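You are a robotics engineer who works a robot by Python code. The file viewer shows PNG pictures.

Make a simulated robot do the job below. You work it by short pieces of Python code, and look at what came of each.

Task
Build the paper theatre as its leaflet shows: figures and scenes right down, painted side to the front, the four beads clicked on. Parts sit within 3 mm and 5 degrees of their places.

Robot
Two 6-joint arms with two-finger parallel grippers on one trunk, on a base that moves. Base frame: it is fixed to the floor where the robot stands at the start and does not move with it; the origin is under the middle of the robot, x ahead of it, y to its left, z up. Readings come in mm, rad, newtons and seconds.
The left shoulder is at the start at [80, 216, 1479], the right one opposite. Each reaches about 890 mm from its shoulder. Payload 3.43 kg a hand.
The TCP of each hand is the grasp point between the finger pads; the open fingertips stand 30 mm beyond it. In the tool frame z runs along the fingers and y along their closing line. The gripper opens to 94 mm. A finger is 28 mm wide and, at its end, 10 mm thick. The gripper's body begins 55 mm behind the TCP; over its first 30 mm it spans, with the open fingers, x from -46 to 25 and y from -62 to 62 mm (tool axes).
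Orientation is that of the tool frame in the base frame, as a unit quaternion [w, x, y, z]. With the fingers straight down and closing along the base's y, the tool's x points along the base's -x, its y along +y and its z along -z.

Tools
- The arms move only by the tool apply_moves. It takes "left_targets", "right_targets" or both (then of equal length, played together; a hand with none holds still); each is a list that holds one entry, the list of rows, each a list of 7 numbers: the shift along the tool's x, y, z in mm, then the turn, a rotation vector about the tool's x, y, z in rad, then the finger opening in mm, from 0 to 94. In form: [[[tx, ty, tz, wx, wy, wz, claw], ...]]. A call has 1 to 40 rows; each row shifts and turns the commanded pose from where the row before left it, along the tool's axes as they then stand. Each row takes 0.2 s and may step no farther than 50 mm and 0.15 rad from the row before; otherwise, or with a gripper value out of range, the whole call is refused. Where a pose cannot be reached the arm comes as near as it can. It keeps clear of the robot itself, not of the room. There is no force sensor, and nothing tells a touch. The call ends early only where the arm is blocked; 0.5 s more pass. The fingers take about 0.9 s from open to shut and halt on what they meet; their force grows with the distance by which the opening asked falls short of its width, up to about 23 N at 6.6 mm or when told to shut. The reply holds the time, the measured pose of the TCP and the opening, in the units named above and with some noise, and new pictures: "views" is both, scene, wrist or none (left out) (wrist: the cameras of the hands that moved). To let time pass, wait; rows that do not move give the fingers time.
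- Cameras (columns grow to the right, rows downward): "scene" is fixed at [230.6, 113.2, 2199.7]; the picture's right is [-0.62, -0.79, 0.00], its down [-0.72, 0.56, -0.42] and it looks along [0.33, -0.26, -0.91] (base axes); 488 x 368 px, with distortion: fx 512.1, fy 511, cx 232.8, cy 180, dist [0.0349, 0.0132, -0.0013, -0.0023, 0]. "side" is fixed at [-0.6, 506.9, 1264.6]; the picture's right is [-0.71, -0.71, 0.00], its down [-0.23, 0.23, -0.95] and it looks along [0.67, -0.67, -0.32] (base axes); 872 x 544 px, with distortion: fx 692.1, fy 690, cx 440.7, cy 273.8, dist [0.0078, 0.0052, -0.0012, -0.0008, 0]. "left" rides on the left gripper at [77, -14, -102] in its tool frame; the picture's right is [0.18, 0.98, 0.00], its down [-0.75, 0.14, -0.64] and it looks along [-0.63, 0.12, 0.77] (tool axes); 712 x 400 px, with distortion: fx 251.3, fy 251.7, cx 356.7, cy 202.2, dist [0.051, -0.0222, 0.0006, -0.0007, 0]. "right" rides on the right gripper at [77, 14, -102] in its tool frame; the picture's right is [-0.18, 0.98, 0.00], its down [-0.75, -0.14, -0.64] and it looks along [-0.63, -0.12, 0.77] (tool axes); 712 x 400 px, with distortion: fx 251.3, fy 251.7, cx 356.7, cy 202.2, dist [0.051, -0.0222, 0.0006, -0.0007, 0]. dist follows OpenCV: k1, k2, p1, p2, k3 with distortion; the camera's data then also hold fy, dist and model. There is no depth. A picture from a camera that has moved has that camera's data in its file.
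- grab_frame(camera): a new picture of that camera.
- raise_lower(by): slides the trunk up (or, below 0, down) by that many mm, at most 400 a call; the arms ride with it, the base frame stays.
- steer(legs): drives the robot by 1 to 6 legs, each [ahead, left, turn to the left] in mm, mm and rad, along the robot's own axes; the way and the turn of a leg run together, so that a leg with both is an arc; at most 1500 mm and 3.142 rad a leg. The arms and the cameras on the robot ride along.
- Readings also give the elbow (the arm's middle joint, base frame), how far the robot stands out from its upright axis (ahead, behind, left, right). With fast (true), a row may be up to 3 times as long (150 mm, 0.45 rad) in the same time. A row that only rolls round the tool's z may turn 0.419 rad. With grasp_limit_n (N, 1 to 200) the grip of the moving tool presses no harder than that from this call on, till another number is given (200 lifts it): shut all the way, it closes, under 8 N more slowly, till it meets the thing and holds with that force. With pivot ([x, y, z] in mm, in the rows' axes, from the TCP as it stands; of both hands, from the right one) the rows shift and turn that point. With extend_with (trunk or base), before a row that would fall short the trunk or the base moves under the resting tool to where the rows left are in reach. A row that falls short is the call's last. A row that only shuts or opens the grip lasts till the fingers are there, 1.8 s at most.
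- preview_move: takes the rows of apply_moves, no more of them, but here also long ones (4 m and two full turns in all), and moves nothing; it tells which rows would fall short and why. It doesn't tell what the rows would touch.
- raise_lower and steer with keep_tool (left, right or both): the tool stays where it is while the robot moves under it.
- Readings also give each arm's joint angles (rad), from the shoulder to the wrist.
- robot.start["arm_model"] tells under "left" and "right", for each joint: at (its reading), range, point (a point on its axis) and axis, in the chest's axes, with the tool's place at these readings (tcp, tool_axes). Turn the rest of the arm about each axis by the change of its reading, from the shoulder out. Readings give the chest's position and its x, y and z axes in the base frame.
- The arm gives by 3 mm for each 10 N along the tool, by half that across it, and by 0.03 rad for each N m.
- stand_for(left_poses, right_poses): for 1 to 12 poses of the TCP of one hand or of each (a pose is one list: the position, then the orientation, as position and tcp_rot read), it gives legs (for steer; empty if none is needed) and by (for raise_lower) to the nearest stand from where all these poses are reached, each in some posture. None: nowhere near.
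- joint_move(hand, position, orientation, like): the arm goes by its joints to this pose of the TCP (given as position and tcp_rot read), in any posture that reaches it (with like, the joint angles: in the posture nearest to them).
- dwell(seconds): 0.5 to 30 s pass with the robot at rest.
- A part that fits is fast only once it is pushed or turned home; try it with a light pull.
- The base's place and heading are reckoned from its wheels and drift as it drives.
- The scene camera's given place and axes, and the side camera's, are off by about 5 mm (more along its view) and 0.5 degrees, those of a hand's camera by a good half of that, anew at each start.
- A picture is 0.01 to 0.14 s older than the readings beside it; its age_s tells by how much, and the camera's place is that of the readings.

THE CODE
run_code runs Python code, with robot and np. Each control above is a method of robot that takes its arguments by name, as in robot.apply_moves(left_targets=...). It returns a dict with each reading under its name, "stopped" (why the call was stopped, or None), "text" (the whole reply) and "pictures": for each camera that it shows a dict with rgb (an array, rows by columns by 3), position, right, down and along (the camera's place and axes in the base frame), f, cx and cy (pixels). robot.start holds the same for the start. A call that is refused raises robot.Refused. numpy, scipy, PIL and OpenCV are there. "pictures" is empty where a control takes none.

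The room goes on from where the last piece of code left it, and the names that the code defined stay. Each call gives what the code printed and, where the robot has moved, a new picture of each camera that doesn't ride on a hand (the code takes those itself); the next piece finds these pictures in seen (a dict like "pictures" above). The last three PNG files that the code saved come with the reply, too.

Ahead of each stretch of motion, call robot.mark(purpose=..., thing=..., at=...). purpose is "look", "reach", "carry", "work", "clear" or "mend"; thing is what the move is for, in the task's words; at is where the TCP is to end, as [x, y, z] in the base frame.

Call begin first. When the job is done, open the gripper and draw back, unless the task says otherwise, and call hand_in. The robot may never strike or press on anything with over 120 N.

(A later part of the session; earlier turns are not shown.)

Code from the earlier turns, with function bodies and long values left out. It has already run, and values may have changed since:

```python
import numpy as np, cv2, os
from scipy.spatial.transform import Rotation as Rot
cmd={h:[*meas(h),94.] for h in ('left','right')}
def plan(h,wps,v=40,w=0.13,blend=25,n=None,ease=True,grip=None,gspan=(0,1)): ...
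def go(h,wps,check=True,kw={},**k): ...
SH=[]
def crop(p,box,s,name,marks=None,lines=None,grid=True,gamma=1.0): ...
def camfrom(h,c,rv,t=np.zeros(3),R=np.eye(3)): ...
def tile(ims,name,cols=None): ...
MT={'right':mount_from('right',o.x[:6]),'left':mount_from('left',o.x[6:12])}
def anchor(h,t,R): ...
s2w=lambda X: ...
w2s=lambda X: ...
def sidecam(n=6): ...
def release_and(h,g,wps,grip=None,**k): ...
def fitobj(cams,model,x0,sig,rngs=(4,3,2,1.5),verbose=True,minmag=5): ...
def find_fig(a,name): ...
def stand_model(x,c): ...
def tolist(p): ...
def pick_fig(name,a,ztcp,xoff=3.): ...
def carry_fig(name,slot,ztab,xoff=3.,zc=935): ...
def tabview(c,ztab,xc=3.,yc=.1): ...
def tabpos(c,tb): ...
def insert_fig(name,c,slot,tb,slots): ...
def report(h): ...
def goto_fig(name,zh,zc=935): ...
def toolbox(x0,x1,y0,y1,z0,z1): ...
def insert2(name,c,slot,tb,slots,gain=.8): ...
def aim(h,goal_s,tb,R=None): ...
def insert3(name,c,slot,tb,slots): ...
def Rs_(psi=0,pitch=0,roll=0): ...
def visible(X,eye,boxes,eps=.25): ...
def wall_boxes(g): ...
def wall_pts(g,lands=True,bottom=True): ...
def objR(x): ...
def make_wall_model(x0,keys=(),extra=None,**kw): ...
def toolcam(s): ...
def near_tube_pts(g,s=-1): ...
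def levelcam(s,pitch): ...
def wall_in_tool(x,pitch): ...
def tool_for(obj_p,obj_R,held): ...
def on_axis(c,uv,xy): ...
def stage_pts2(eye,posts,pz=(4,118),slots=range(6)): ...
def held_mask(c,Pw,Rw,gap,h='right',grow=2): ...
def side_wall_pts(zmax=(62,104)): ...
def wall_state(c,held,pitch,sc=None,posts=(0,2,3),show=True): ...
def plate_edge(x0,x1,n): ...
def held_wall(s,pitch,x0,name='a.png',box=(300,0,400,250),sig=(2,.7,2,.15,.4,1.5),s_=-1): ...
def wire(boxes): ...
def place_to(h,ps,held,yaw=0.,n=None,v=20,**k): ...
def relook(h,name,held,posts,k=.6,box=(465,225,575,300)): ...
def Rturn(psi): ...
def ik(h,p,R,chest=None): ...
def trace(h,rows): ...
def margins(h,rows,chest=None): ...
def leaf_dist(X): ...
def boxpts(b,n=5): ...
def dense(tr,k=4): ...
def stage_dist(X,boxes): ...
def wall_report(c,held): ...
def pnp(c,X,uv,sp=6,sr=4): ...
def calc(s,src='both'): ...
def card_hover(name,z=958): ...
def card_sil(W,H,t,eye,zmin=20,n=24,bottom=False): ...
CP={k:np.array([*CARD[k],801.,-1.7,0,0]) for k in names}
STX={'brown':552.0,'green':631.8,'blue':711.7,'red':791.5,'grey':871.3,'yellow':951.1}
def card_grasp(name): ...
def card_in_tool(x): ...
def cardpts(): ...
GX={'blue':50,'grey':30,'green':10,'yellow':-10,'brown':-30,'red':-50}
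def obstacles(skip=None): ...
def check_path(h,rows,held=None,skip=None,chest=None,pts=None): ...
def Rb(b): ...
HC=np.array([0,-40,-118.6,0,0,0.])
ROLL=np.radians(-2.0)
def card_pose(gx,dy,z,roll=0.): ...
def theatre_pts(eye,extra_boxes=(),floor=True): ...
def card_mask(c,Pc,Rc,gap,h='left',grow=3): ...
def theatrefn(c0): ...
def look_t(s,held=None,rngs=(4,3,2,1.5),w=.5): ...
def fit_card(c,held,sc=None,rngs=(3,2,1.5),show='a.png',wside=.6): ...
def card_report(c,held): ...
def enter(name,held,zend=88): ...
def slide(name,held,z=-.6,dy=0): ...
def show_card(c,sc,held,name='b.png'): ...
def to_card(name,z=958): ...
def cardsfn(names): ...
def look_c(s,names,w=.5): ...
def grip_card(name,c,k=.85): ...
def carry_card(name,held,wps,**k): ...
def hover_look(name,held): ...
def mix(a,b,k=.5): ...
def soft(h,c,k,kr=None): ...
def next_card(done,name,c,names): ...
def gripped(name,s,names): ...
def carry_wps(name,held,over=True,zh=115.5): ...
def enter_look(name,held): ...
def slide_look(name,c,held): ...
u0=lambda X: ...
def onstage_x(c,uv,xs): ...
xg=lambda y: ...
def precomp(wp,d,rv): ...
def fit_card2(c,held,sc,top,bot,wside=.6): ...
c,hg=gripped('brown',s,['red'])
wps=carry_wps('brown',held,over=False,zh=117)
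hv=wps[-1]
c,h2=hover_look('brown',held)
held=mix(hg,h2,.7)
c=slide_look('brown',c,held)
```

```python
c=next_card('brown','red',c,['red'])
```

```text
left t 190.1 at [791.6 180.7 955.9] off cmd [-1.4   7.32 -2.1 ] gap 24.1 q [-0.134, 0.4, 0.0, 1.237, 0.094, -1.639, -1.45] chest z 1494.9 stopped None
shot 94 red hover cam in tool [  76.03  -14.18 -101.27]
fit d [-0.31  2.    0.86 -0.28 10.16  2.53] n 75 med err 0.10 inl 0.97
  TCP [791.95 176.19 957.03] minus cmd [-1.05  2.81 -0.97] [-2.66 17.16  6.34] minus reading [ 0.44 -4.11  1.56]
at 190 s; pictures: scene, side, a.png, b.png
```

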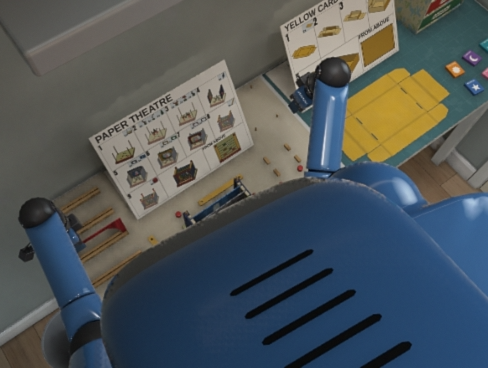

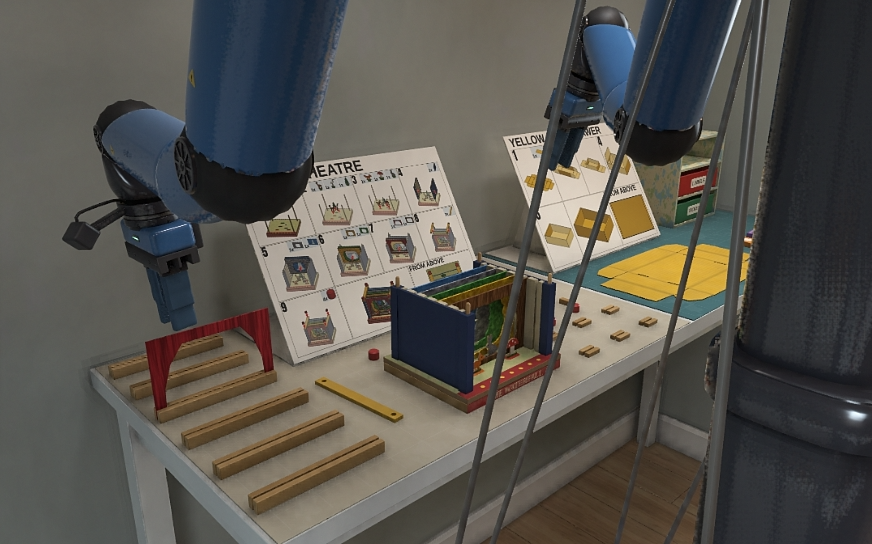

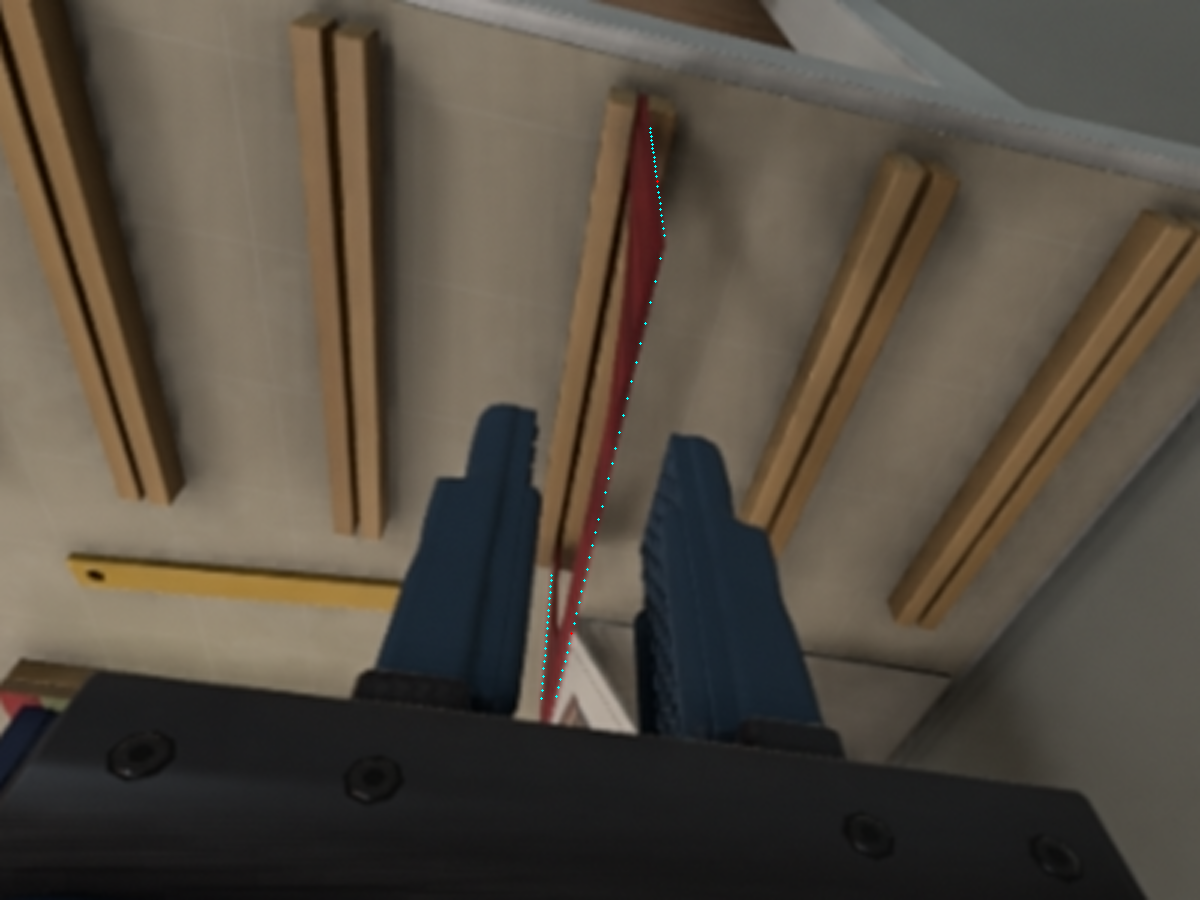

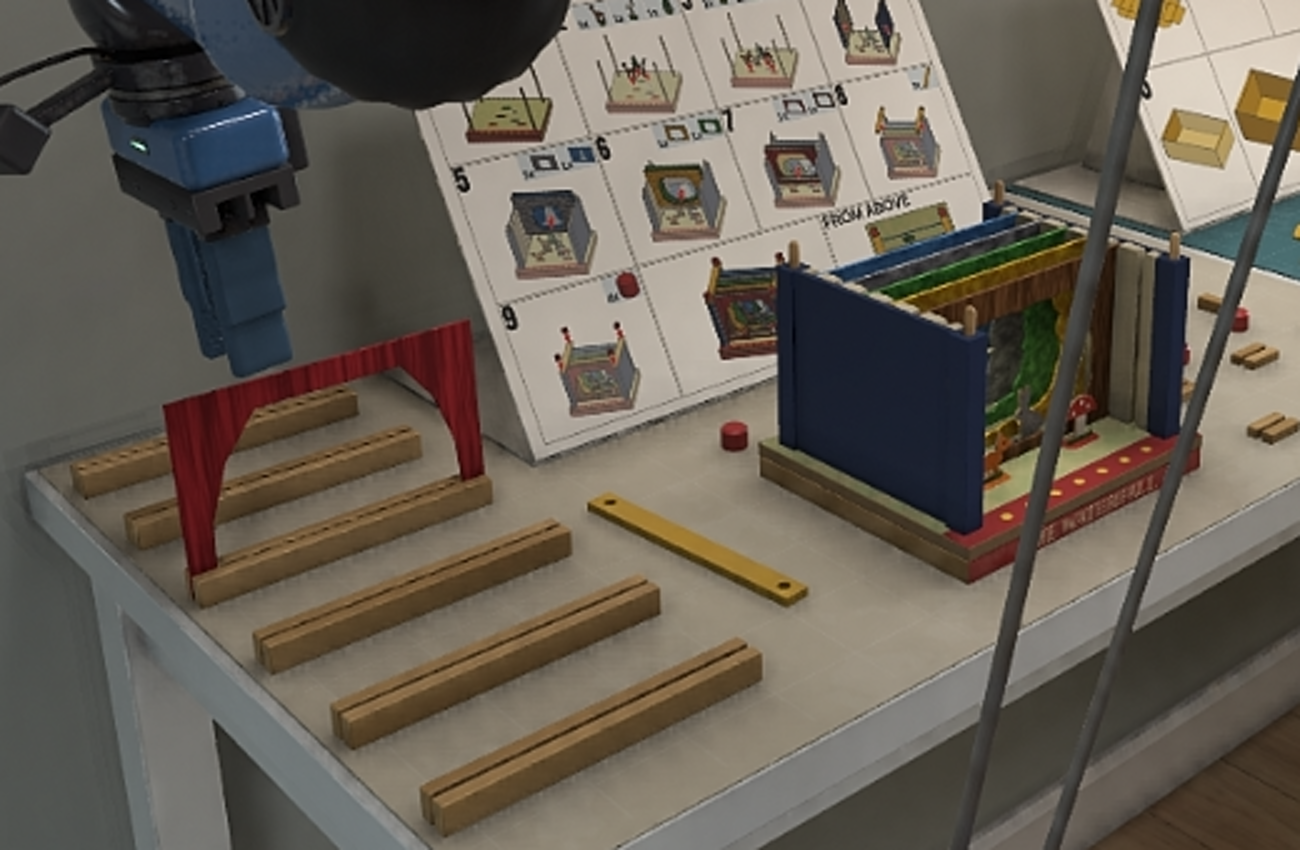

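```python
s=grip_card('red',c,.7)
c1=calc(s); t=.5*(cmd['left'][0]+c1['tool'][0]); R=Rot.from_matrix([cmd['left'][1],c1['tool'][1]]).mean().as_matrix()
c=camfrom('left',*MT['left'],t,R); c.update(rgb=s['rgb'],hand='left',tool=(t,R))
p=R.T@(np.array([STX['red'],CP['red'][1],800.7])-t); hg=(np.array([p[0],.3,p[2]]),card_in_tool(HC)[1]); print(hg[0]); held=hg
sc=sidecam(6); show_card(c,sc,hg); soft('left',c,.5,.5)
p,R=cmd['left'][:2]; hv=tool_for(*card_pose(-50,-1.,118,ROLL),held); xg=lambda y:s2w([-50,y+175,0])[0]
wps=[(p+[0,0,48],R),(np.array([700,135,1005]),Rb(10)),(np.array([xg(65)+6,65,1052]),Rb(15)),precomp((hv[0]+[0,8,14],Rb(12)),[2.5,0,0],[1,7,9]),precomp(hv,[2.5,0,0],[1,7,9])]
pl=plan('left',wps,v=40,blend=25); check_path('left',pl[0],held,'red'); print(robot.preview_move(left_targets=[pl[0]])['text'])
for p,R in trace('left',pl[0]): print(p, [w2s(p+R@(held[0]+held[1]@[0,s_*82.9,0])) for s_ in(1,-1)])
```

```text
left t 191.8 at [791.8 176.6 916.8] off cmd [-0.78  4.57 -2.5 ] gap 1.5 q [-0.145, 0.408, 0.0, 1.105, 0.084, -1.501, -1.457] chest z 1494.9 stopped None
shot 95 red gripped cam in tool [  78.18  -14.89 -102.21]
[-29.81   0.3  119.85]
q6 [1.57 1.68 1.76 1.82 1.87 1.9  1.92 1.94 1.94 1.93 1.93 1.92 1.9  1.9  1.91]
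d max 606.8702173909583
held theatre 8 (row 14, end 8) scenes 999 leaflet 43
hand theatre 84 (row 14, end 84) scenes 999 leaflet 153
every row is in reach
[792.65 172.02 939.37] [array([169.19, 394.56,   0.61]), array([169.3 , 228.76,   0.49])]
[781.58 167.59 969.09] [array([158.25, 388.78,  29.94]), array([158.35, 222.98,  31.32])]
[750.1  155.02 984.14] [array([127.12, 371.66,  43.74]), array([127.18, 205.99,  50.32])]
[717.12 141.8  997.86] [array([ 94.52, 353.83,  56.33]), array([ 94.54, 188.45,  68.1 ])]
[ 684.89  126.35 1010.75] [array([ 62.71, 334.28,  68.34]), array([ 62.71, 169.27,  84.56])]
[ 653.44  108.55 1022.76] [array([ 31.76, 312.94,  79.68]), array([ 31.76, 148.34,  99.57])]
[ 622.01   90.69 1034.75] [array([  0.82, 291.54,  91.07]), array([  0.82, 127.42, 114.62])]
[ 591.12   72.46 1046.6 ] [array([-29.57, 269.77, 102.38]), array([-29.57, 106.22, 129.57])]
[ 575.88   43.68 1054.26] [array([-44.15, 240.13, 109.95]), array([-43.96,  76.68, 137.76])]
[ 573.94    5.93 1058.37] [array([-45.29, 203.65, 114.31]), array([-44.77,  39.91, 140.36])]
[ 572.1   -31.89 1062.45] [array([-46.33, 167.1 , 118.65]), array([-45.48,   3.09, 142.94])]
[ 570.25  -69.72 1066.52] [array([-47.37, 130.54, 123.01]), array([-46.2 , -33.72, 145.54])]
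[ 568.35 -109.12 1070.27] [array([-48.43,  92.4 , 127.05]), array([-46.93, -72.08, 147.81])]
[ 567.69 -126.51 1065.16] [array([-48.75,  80.81, 123.42]), array([-47.17, -84.49, 136.23])]
[ 567.69 -130.48 1058.21] [array([-48.68,  81.99, 118.03]), array([-47.15, -83.7 , 123.68])]
at 192 s; pictures: scene, side, b.png
```

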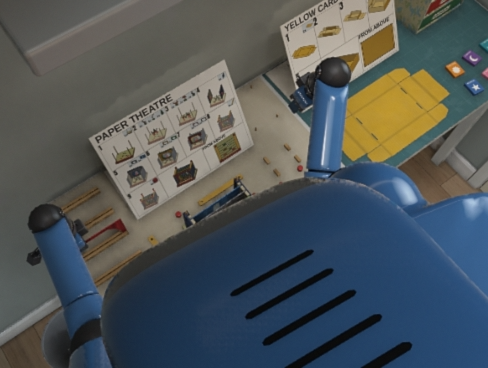

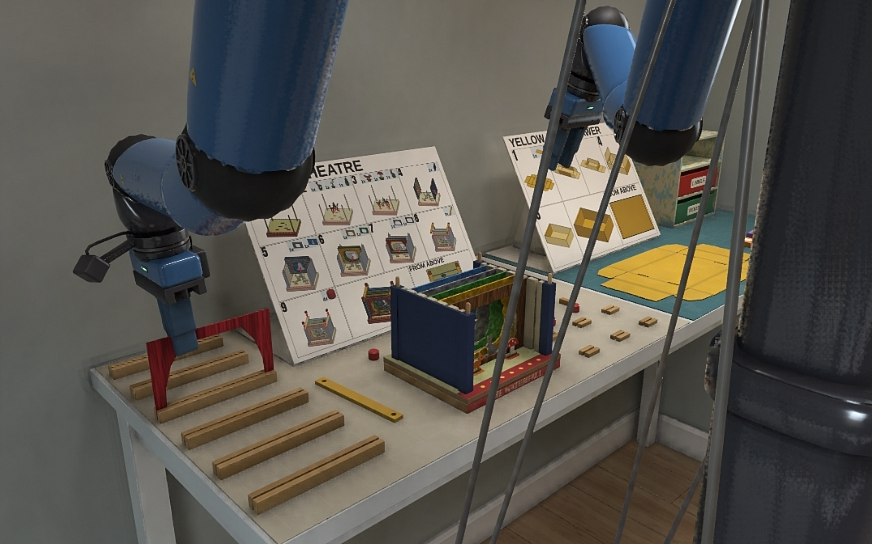

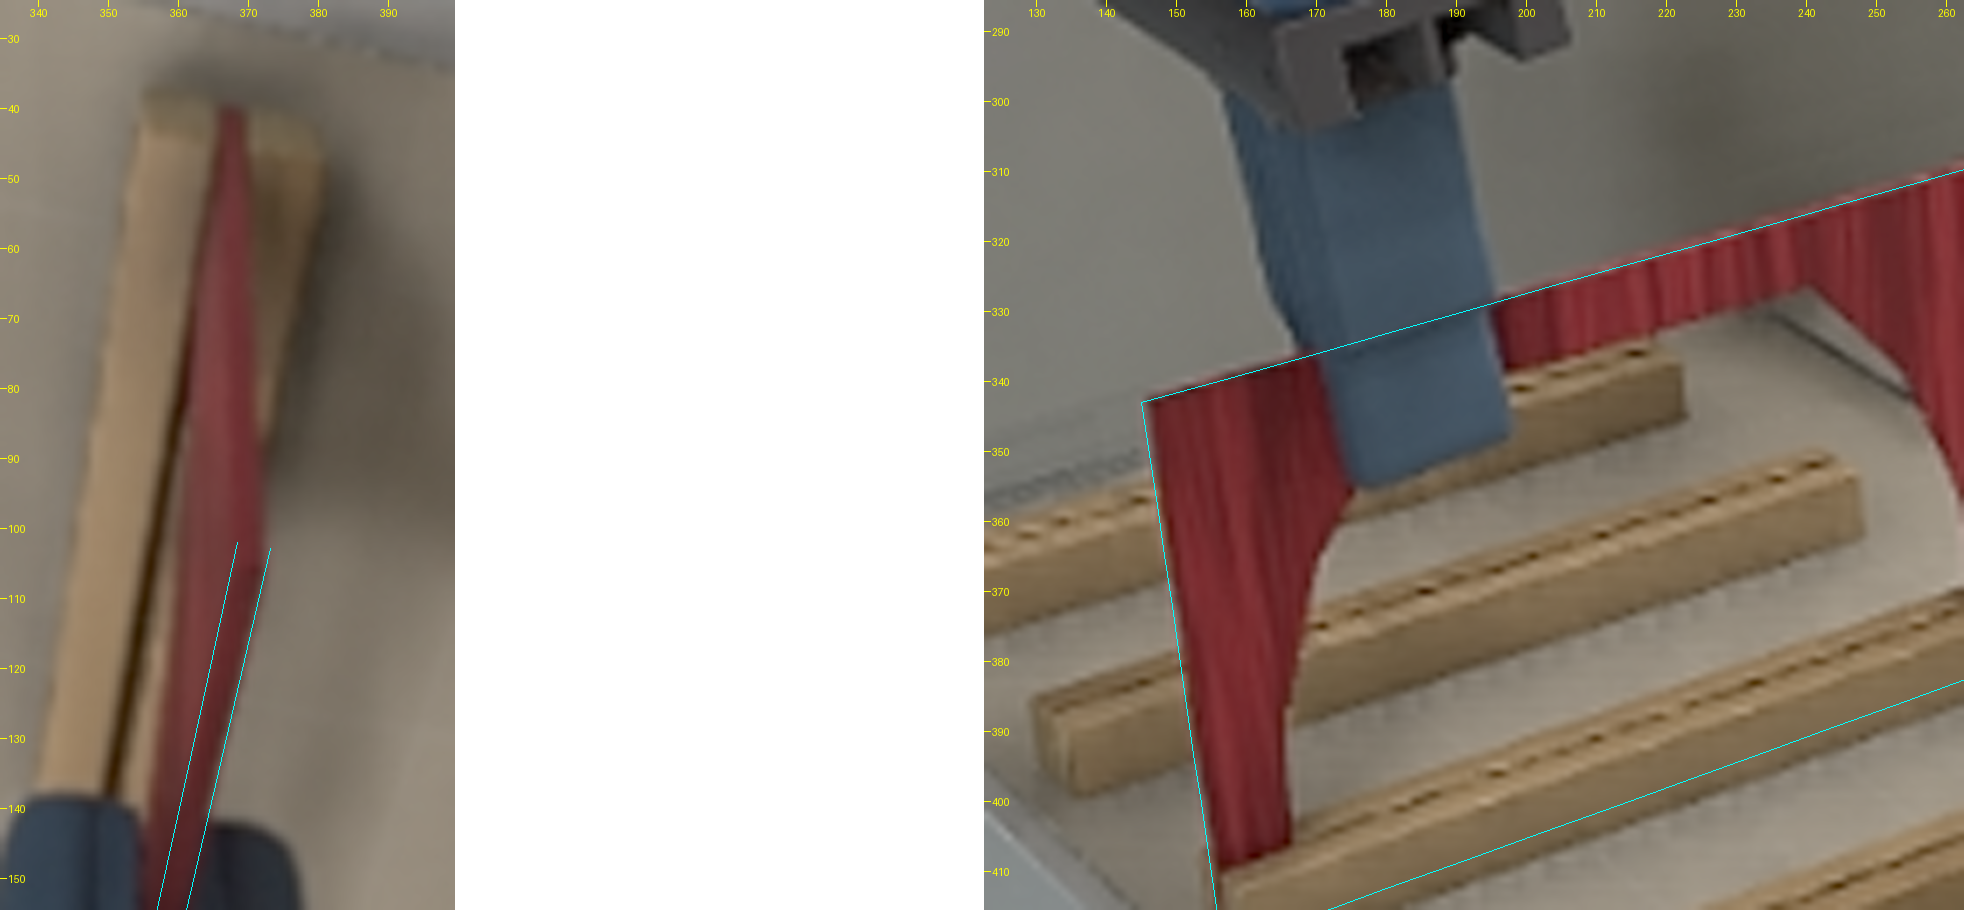

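```python
carry_card('red',held,wps); anchor('left',*hv)
c,h2=hover_look('red',held); card_report(c,held)
```

```text
q6 [1.57 1.68 1.76 1.82 1.87 1.9  1.92 1.94 1.94 1.93 1.93 1.92 1.9  1.9  1.91]
d max 606.8702173909583
held theatre 8 (row 14, end 8) scenes 999 leaflet 43
hand theatre 84 (row 14, end 84) scenes 999 leaflet 153
left t 195.3 at [ 564.  -124.1 1054.4] off cmd [-3.69  6.38 -3.81] gap 1.5 q [-0.948, 0.3, 0.0, 1.7, 0.082, -1.897, -0.609] chest z 1494.9 stopped None
shot 96 red over groove cam in tool [  77.38  -12.71 -100.69]
fit d [-3.07  1.35 -2.25  0.76 -5.86  1.45] n 277 med err 0.12 inl 0.89
  TCP [-52.24  45.15 231.24] minus cmd [-1.94  1.91 -4.97] [-2.16 -3.87  8.27] minus reading [-1.4  -4.38 -0.55]
  card fit [ 0.02  0.92  2.11 -0.69  2.12  8.98] med 0.17
  corners [-52.54  84.56 114.97] [-49.71 -81.1  121.21] rot [-37.72  -0.76  17.14]
  corners [-51.8   83.57 112.95] [-50.45 -82.11 119.08] rot [-37.06  -3.07   8.21]
at 195 s; pictures: scene, side, b.png, a.png
```

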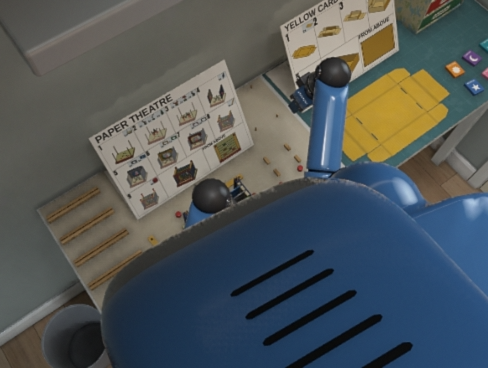

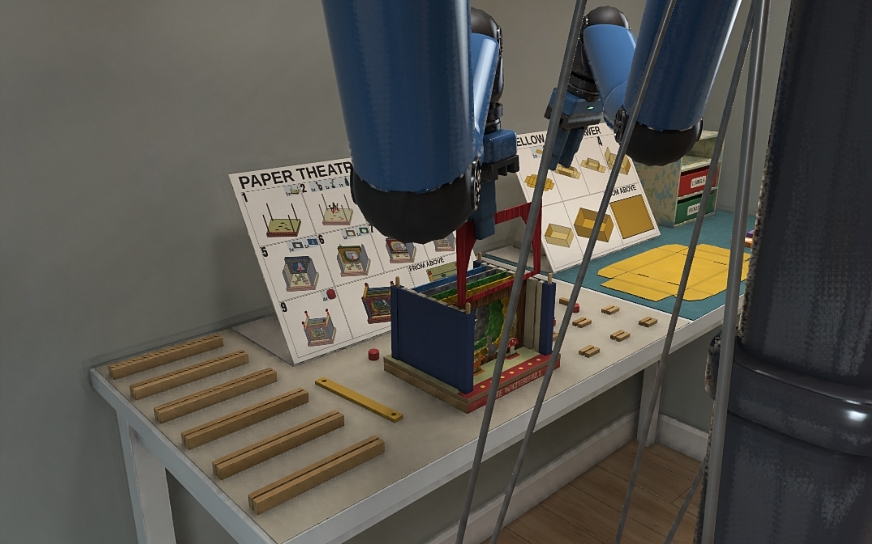

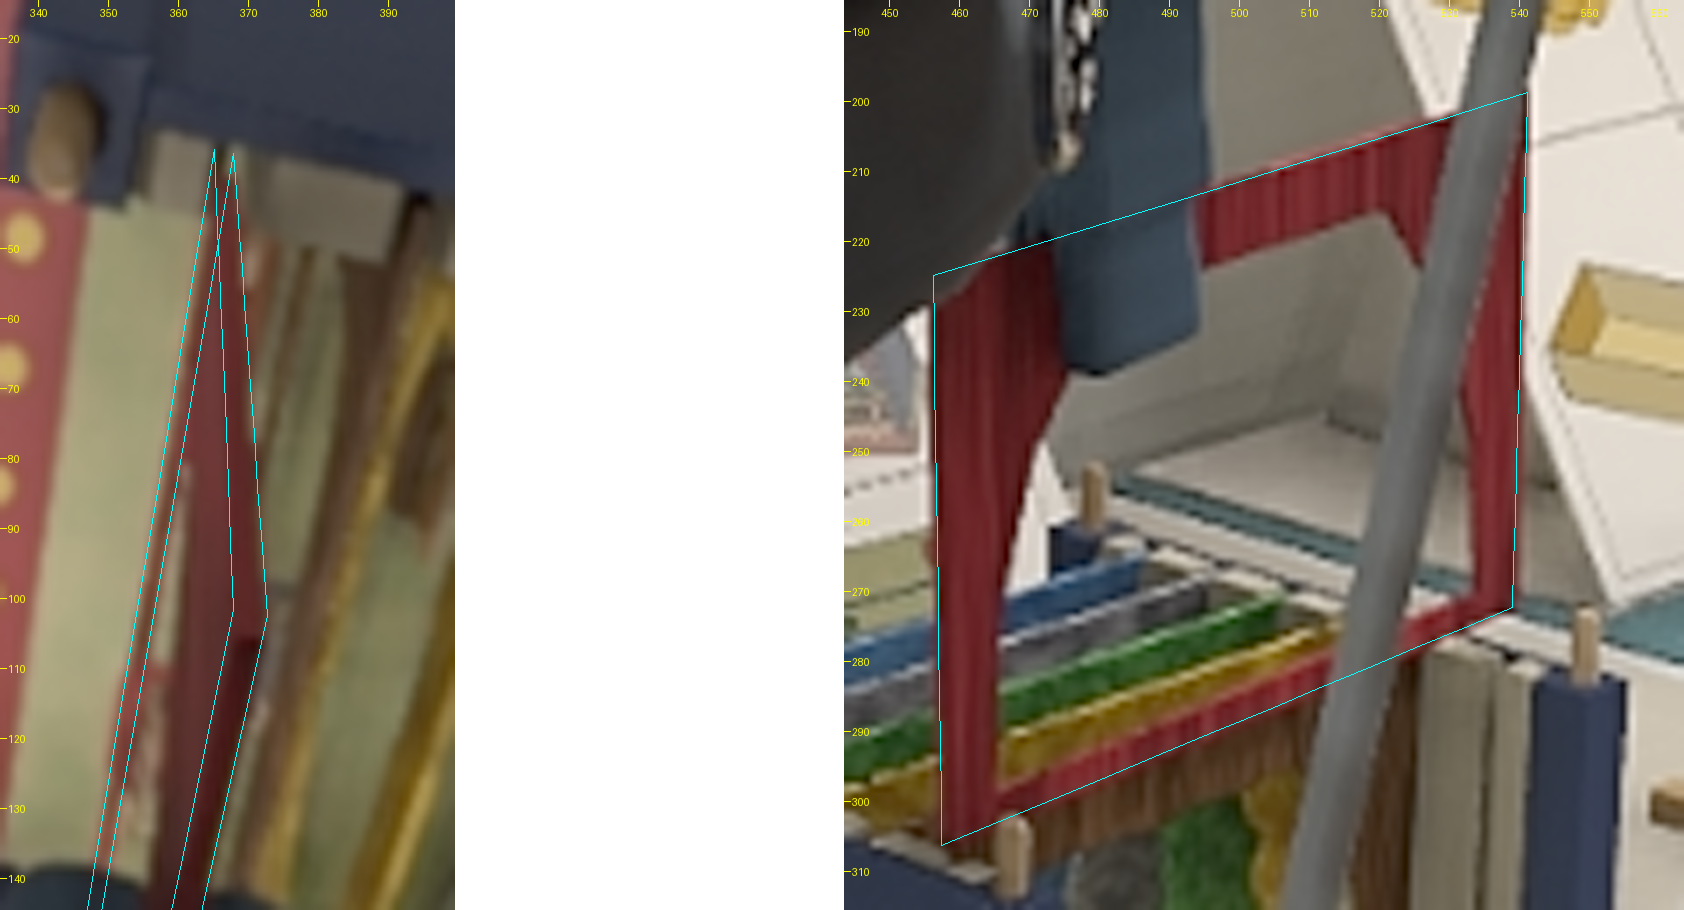

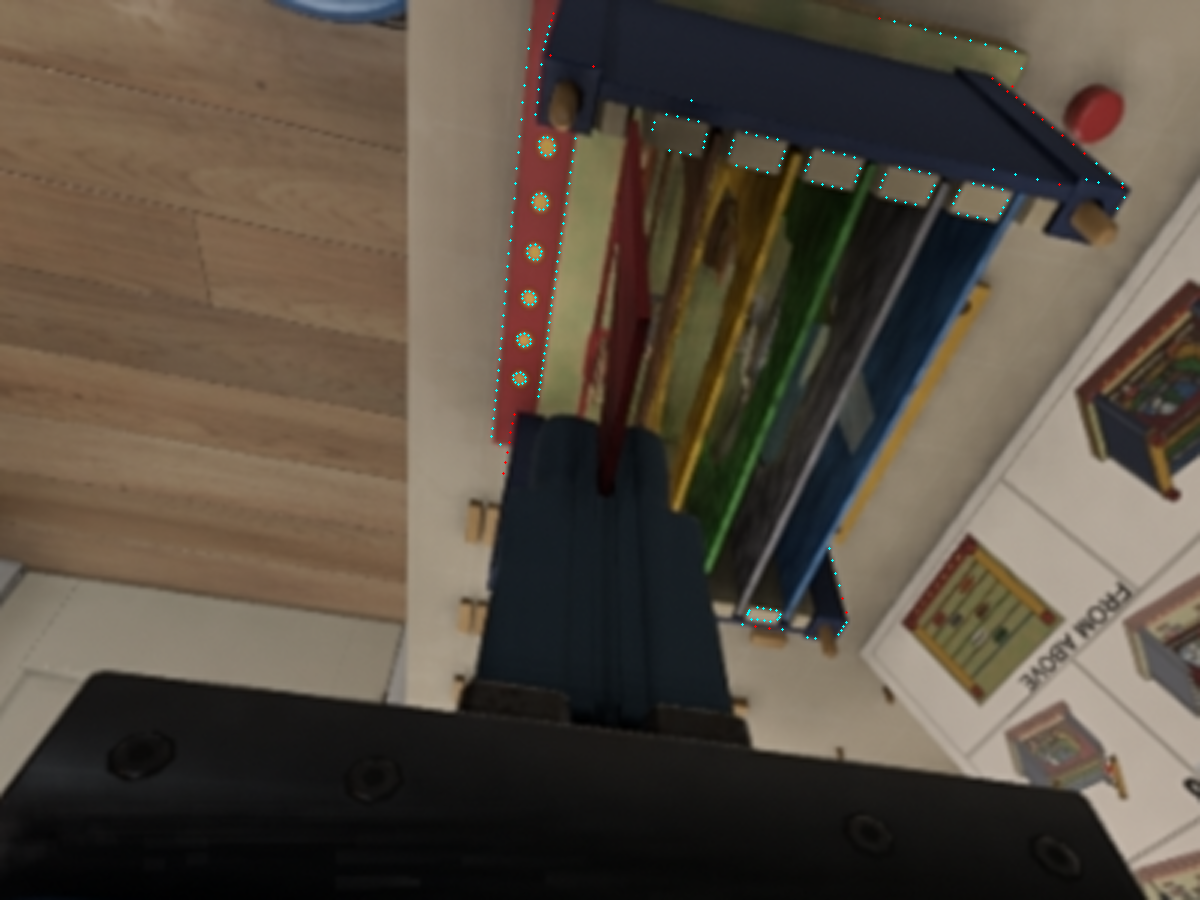

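```python
tile([crop(SH[96],(352,25,382,55),20,None,gamma=.7),crop(SH[96],(355,90,385,120),20,None,gamma=.7)],'a.png')
sc=sidecam(10); h3=fit_card2(c,hg,sc,(369.7,105.6),(366.9,39.3)); card_report(c,h3); show_card(c,sc,h3)
```

```text
fit [-0.02 -0.73  2.18 -2.67  0.87  3.05] [ 1.61 -0.35 -0.4  -1.39]
  corners [-52.07  82.91 114.94] [-50.22 -82.75 121.52] rot [-39.72  -2.08  11.23]
at 195 s; pictures: a.png, b.png
```

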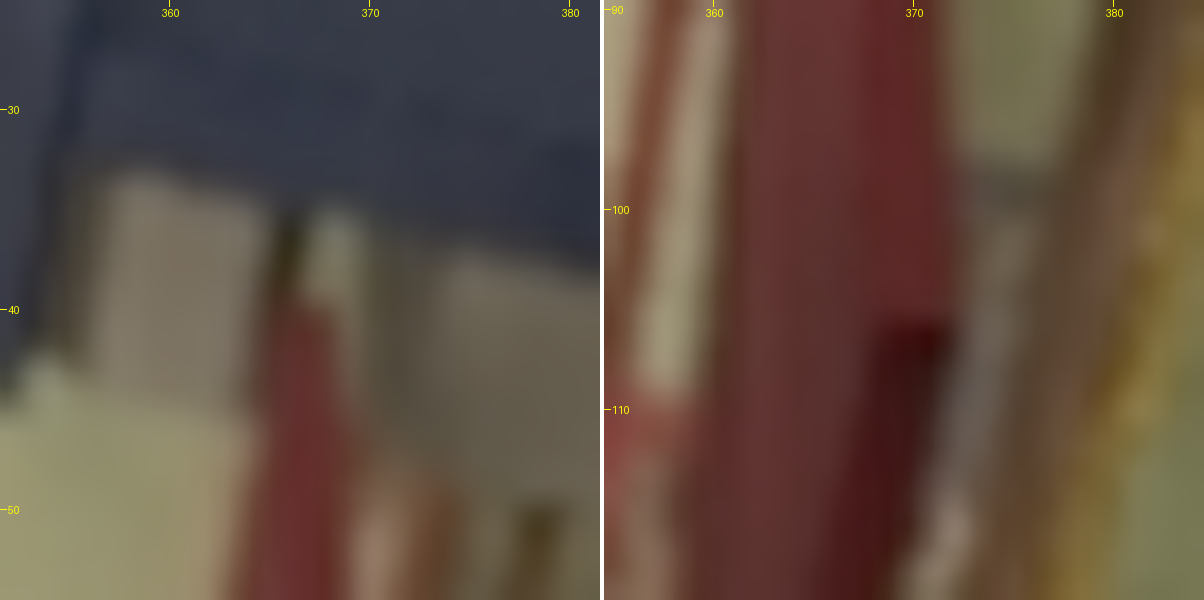

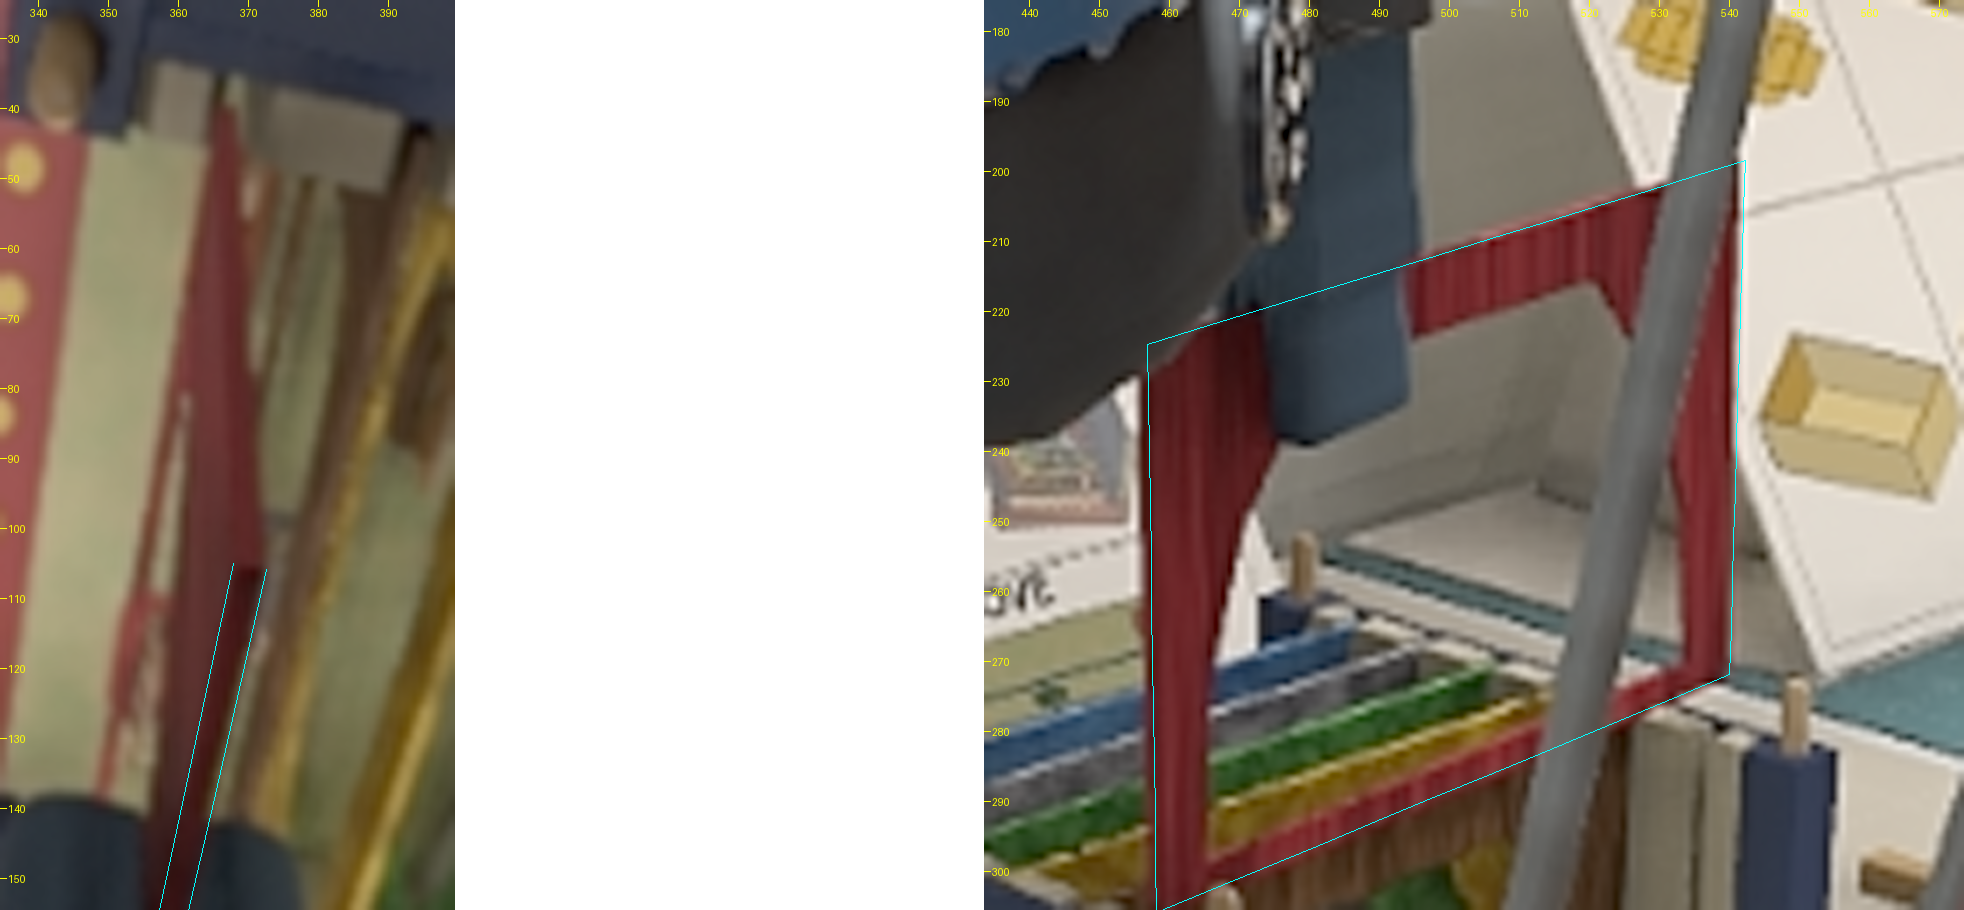

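```python
held=h3; soft('left',c,.72,.7)
c=enter_look('red',held)
```

```text
left t 197.5 at [ 568.4 -130.7 1026.3] off cmd [3.24 2.39 1.58] gap 1.5 q [-0.955, 0.319, 0.0, 1.581, 0.066, -1.838, -0.62] chest z 1494.9 stopped None
shot 97 in cam in tool [  78.57  -13.84 -100.76]
fit d [ 0.14  0.04  0.17  1.27  1.68 -0.6 ] n 272 med err 0.14 inl 0.88
  TCP [-47.93  39.68 202.71] minus cmd [ 2.33 -0.88 -0.01] [0.53 9.49 4.55] minus reading [-0.96 -4.05 -0.91]
  corners [-48.95  82.05  88.01] [-48.2  -83.75  87.96] rot [0.53 9.49 4.55]
at 197 s; pictures: scene, side, b.png, a.png
```

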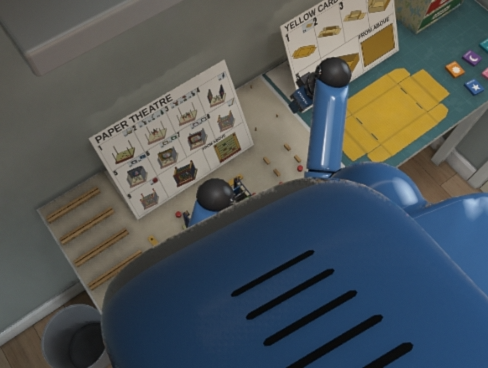

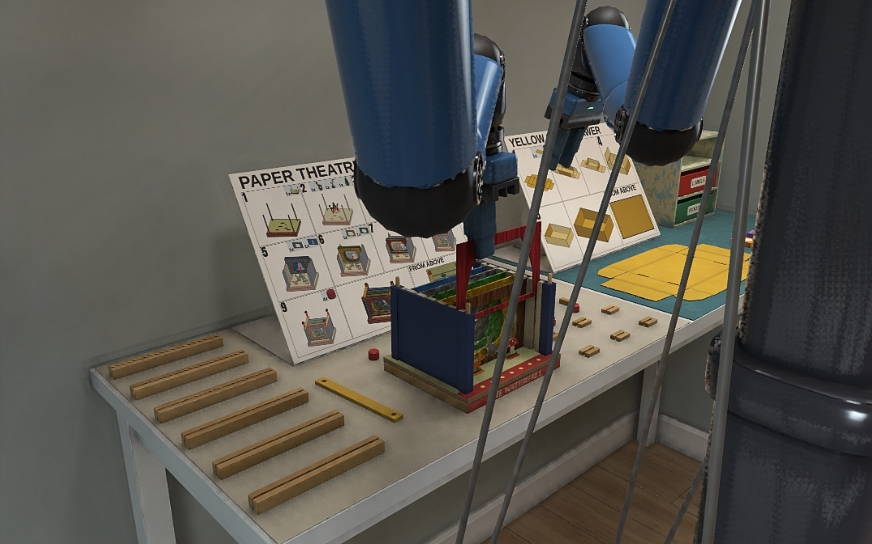

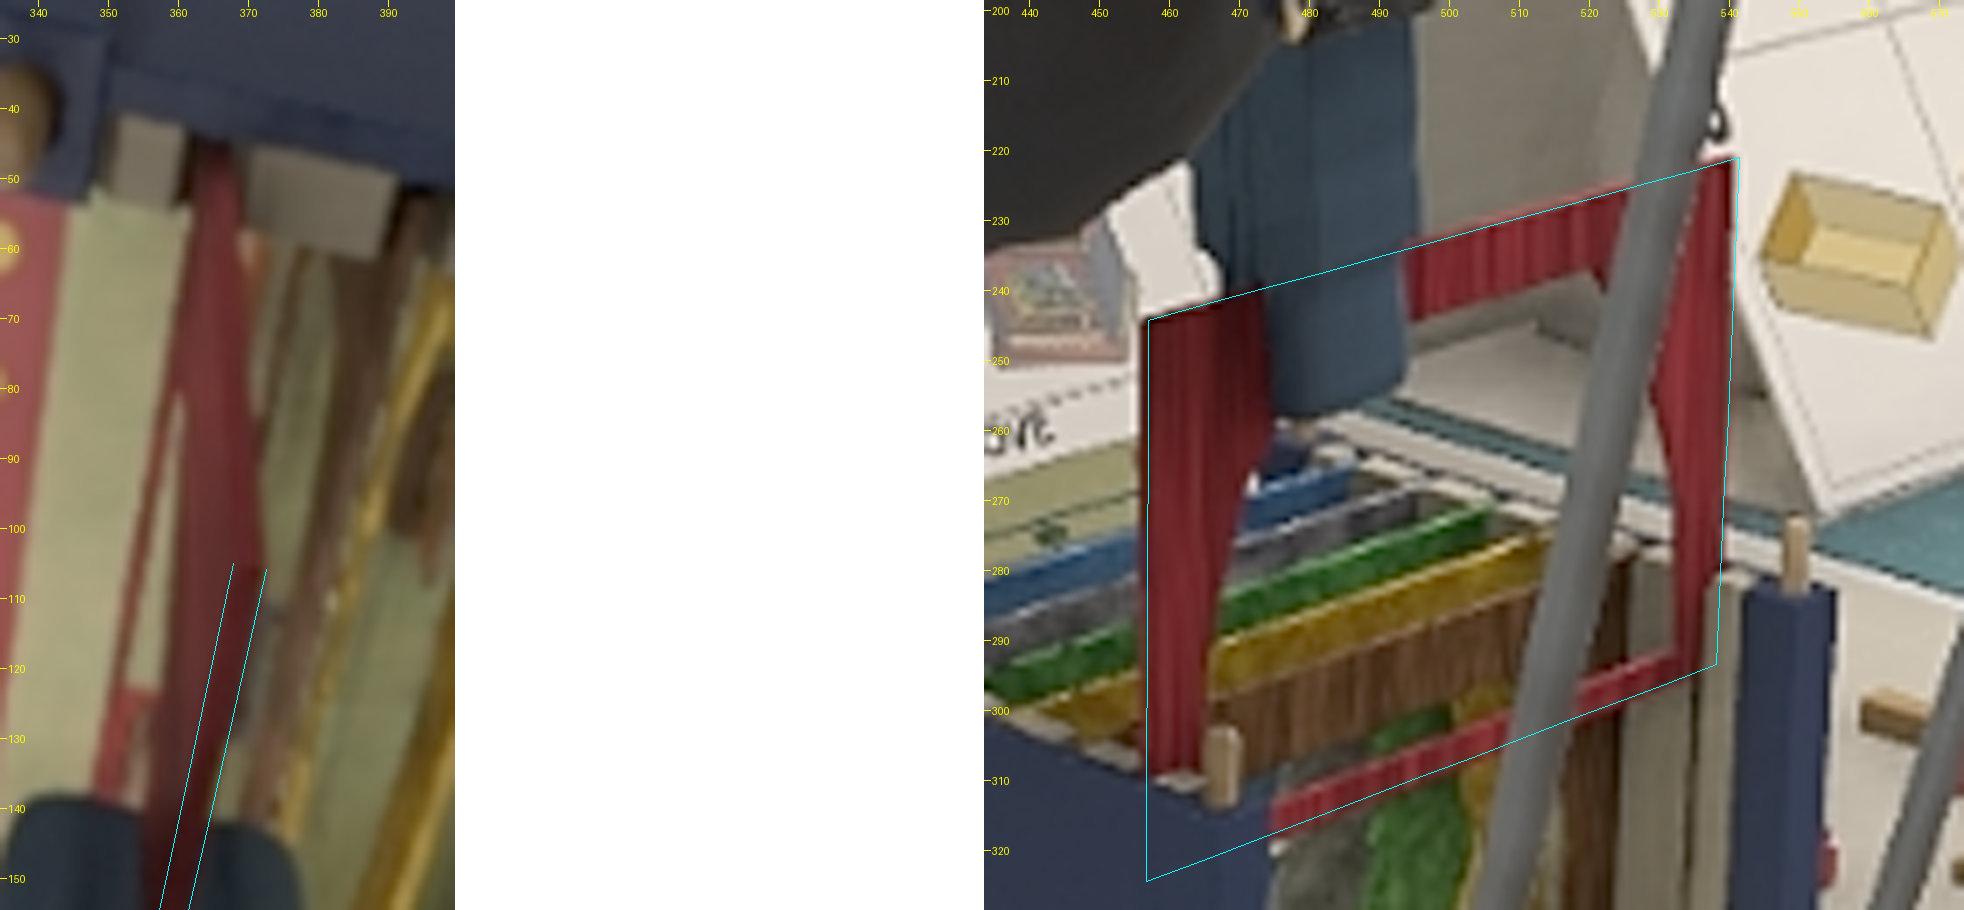

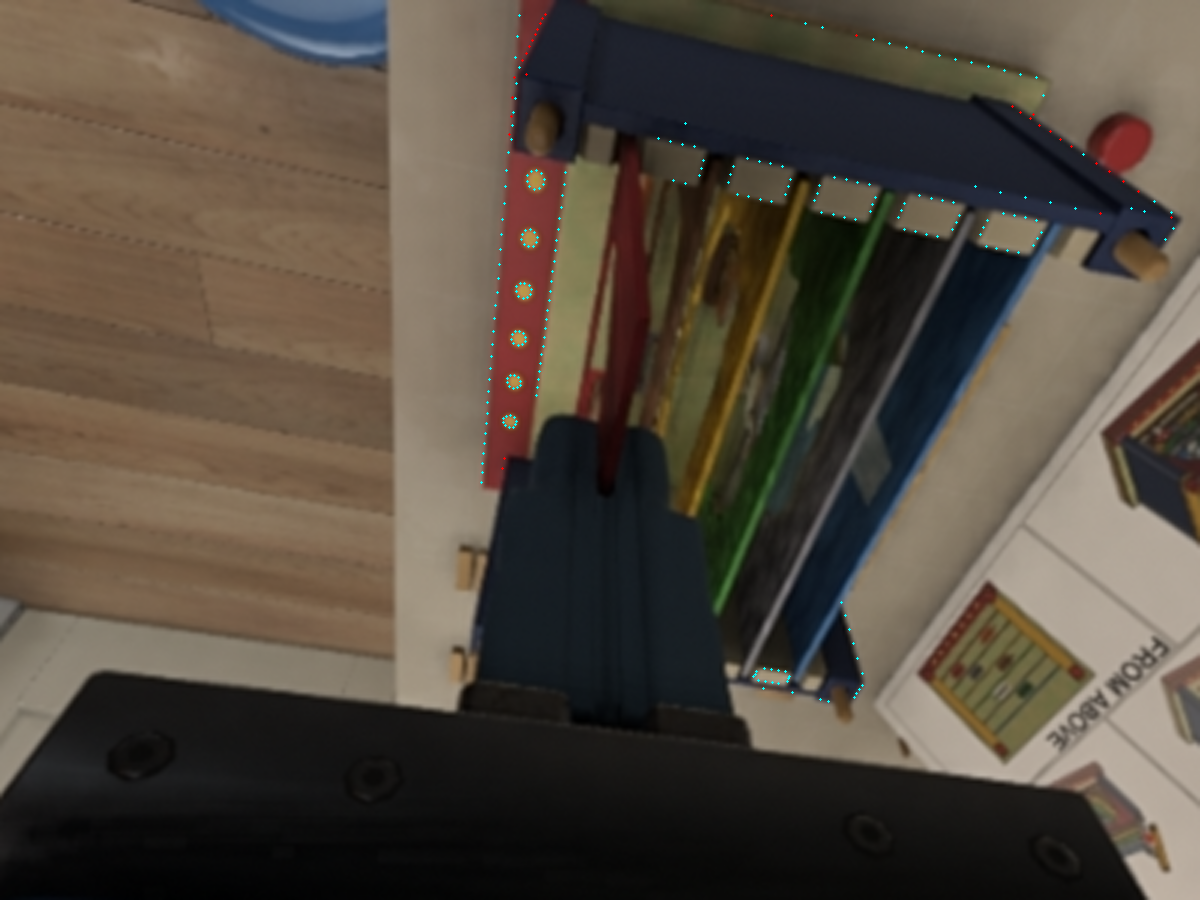

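```python
def slide(name,held,z=-.6,dy=0):
    gx=GX[name]; wps=[tool_for(*card_pose(gx,dy,74,0),held),tool_for(*card_pose(gx,dy,z,0),held)]
    robot.mark(purpose='carry',thing=name+' scene',at=tolist(wps[-1][0]))
    return go('left',wps,v=14,blend=5)
c=slide_look('red',c,held)
```

```text
left t 199.4 at [ 565.2 -130.3  938.1] off cmd [0.04 2.79 1.98] gap 1.5 q [-0.963, 0.293, 0.0, 1.346, 0.052, -1.573, -0.637] chest z 1494.9 stopped None
shot 98 down cam in tool [  78.84  -12.91 -103.03]
fit d [-0.7  -0.01  1.    3.94 -3.88 -4.54] n 199 med err 0.16 inl 0.83
  TCP [-49.94  40.08 115.55] minus cmd [ 0.32 -0.48  1.43] [ 4.17 -2.67 -3.91] minus reading [-0.25 -4.17 -1.03]
  corners [-49.22  82.9    1.01] [-49.87 -82.89   0.31] rot [ 4.17 -2.67 -3.91]
at 199 s; pictures: scene, side, b.png, a.png
```

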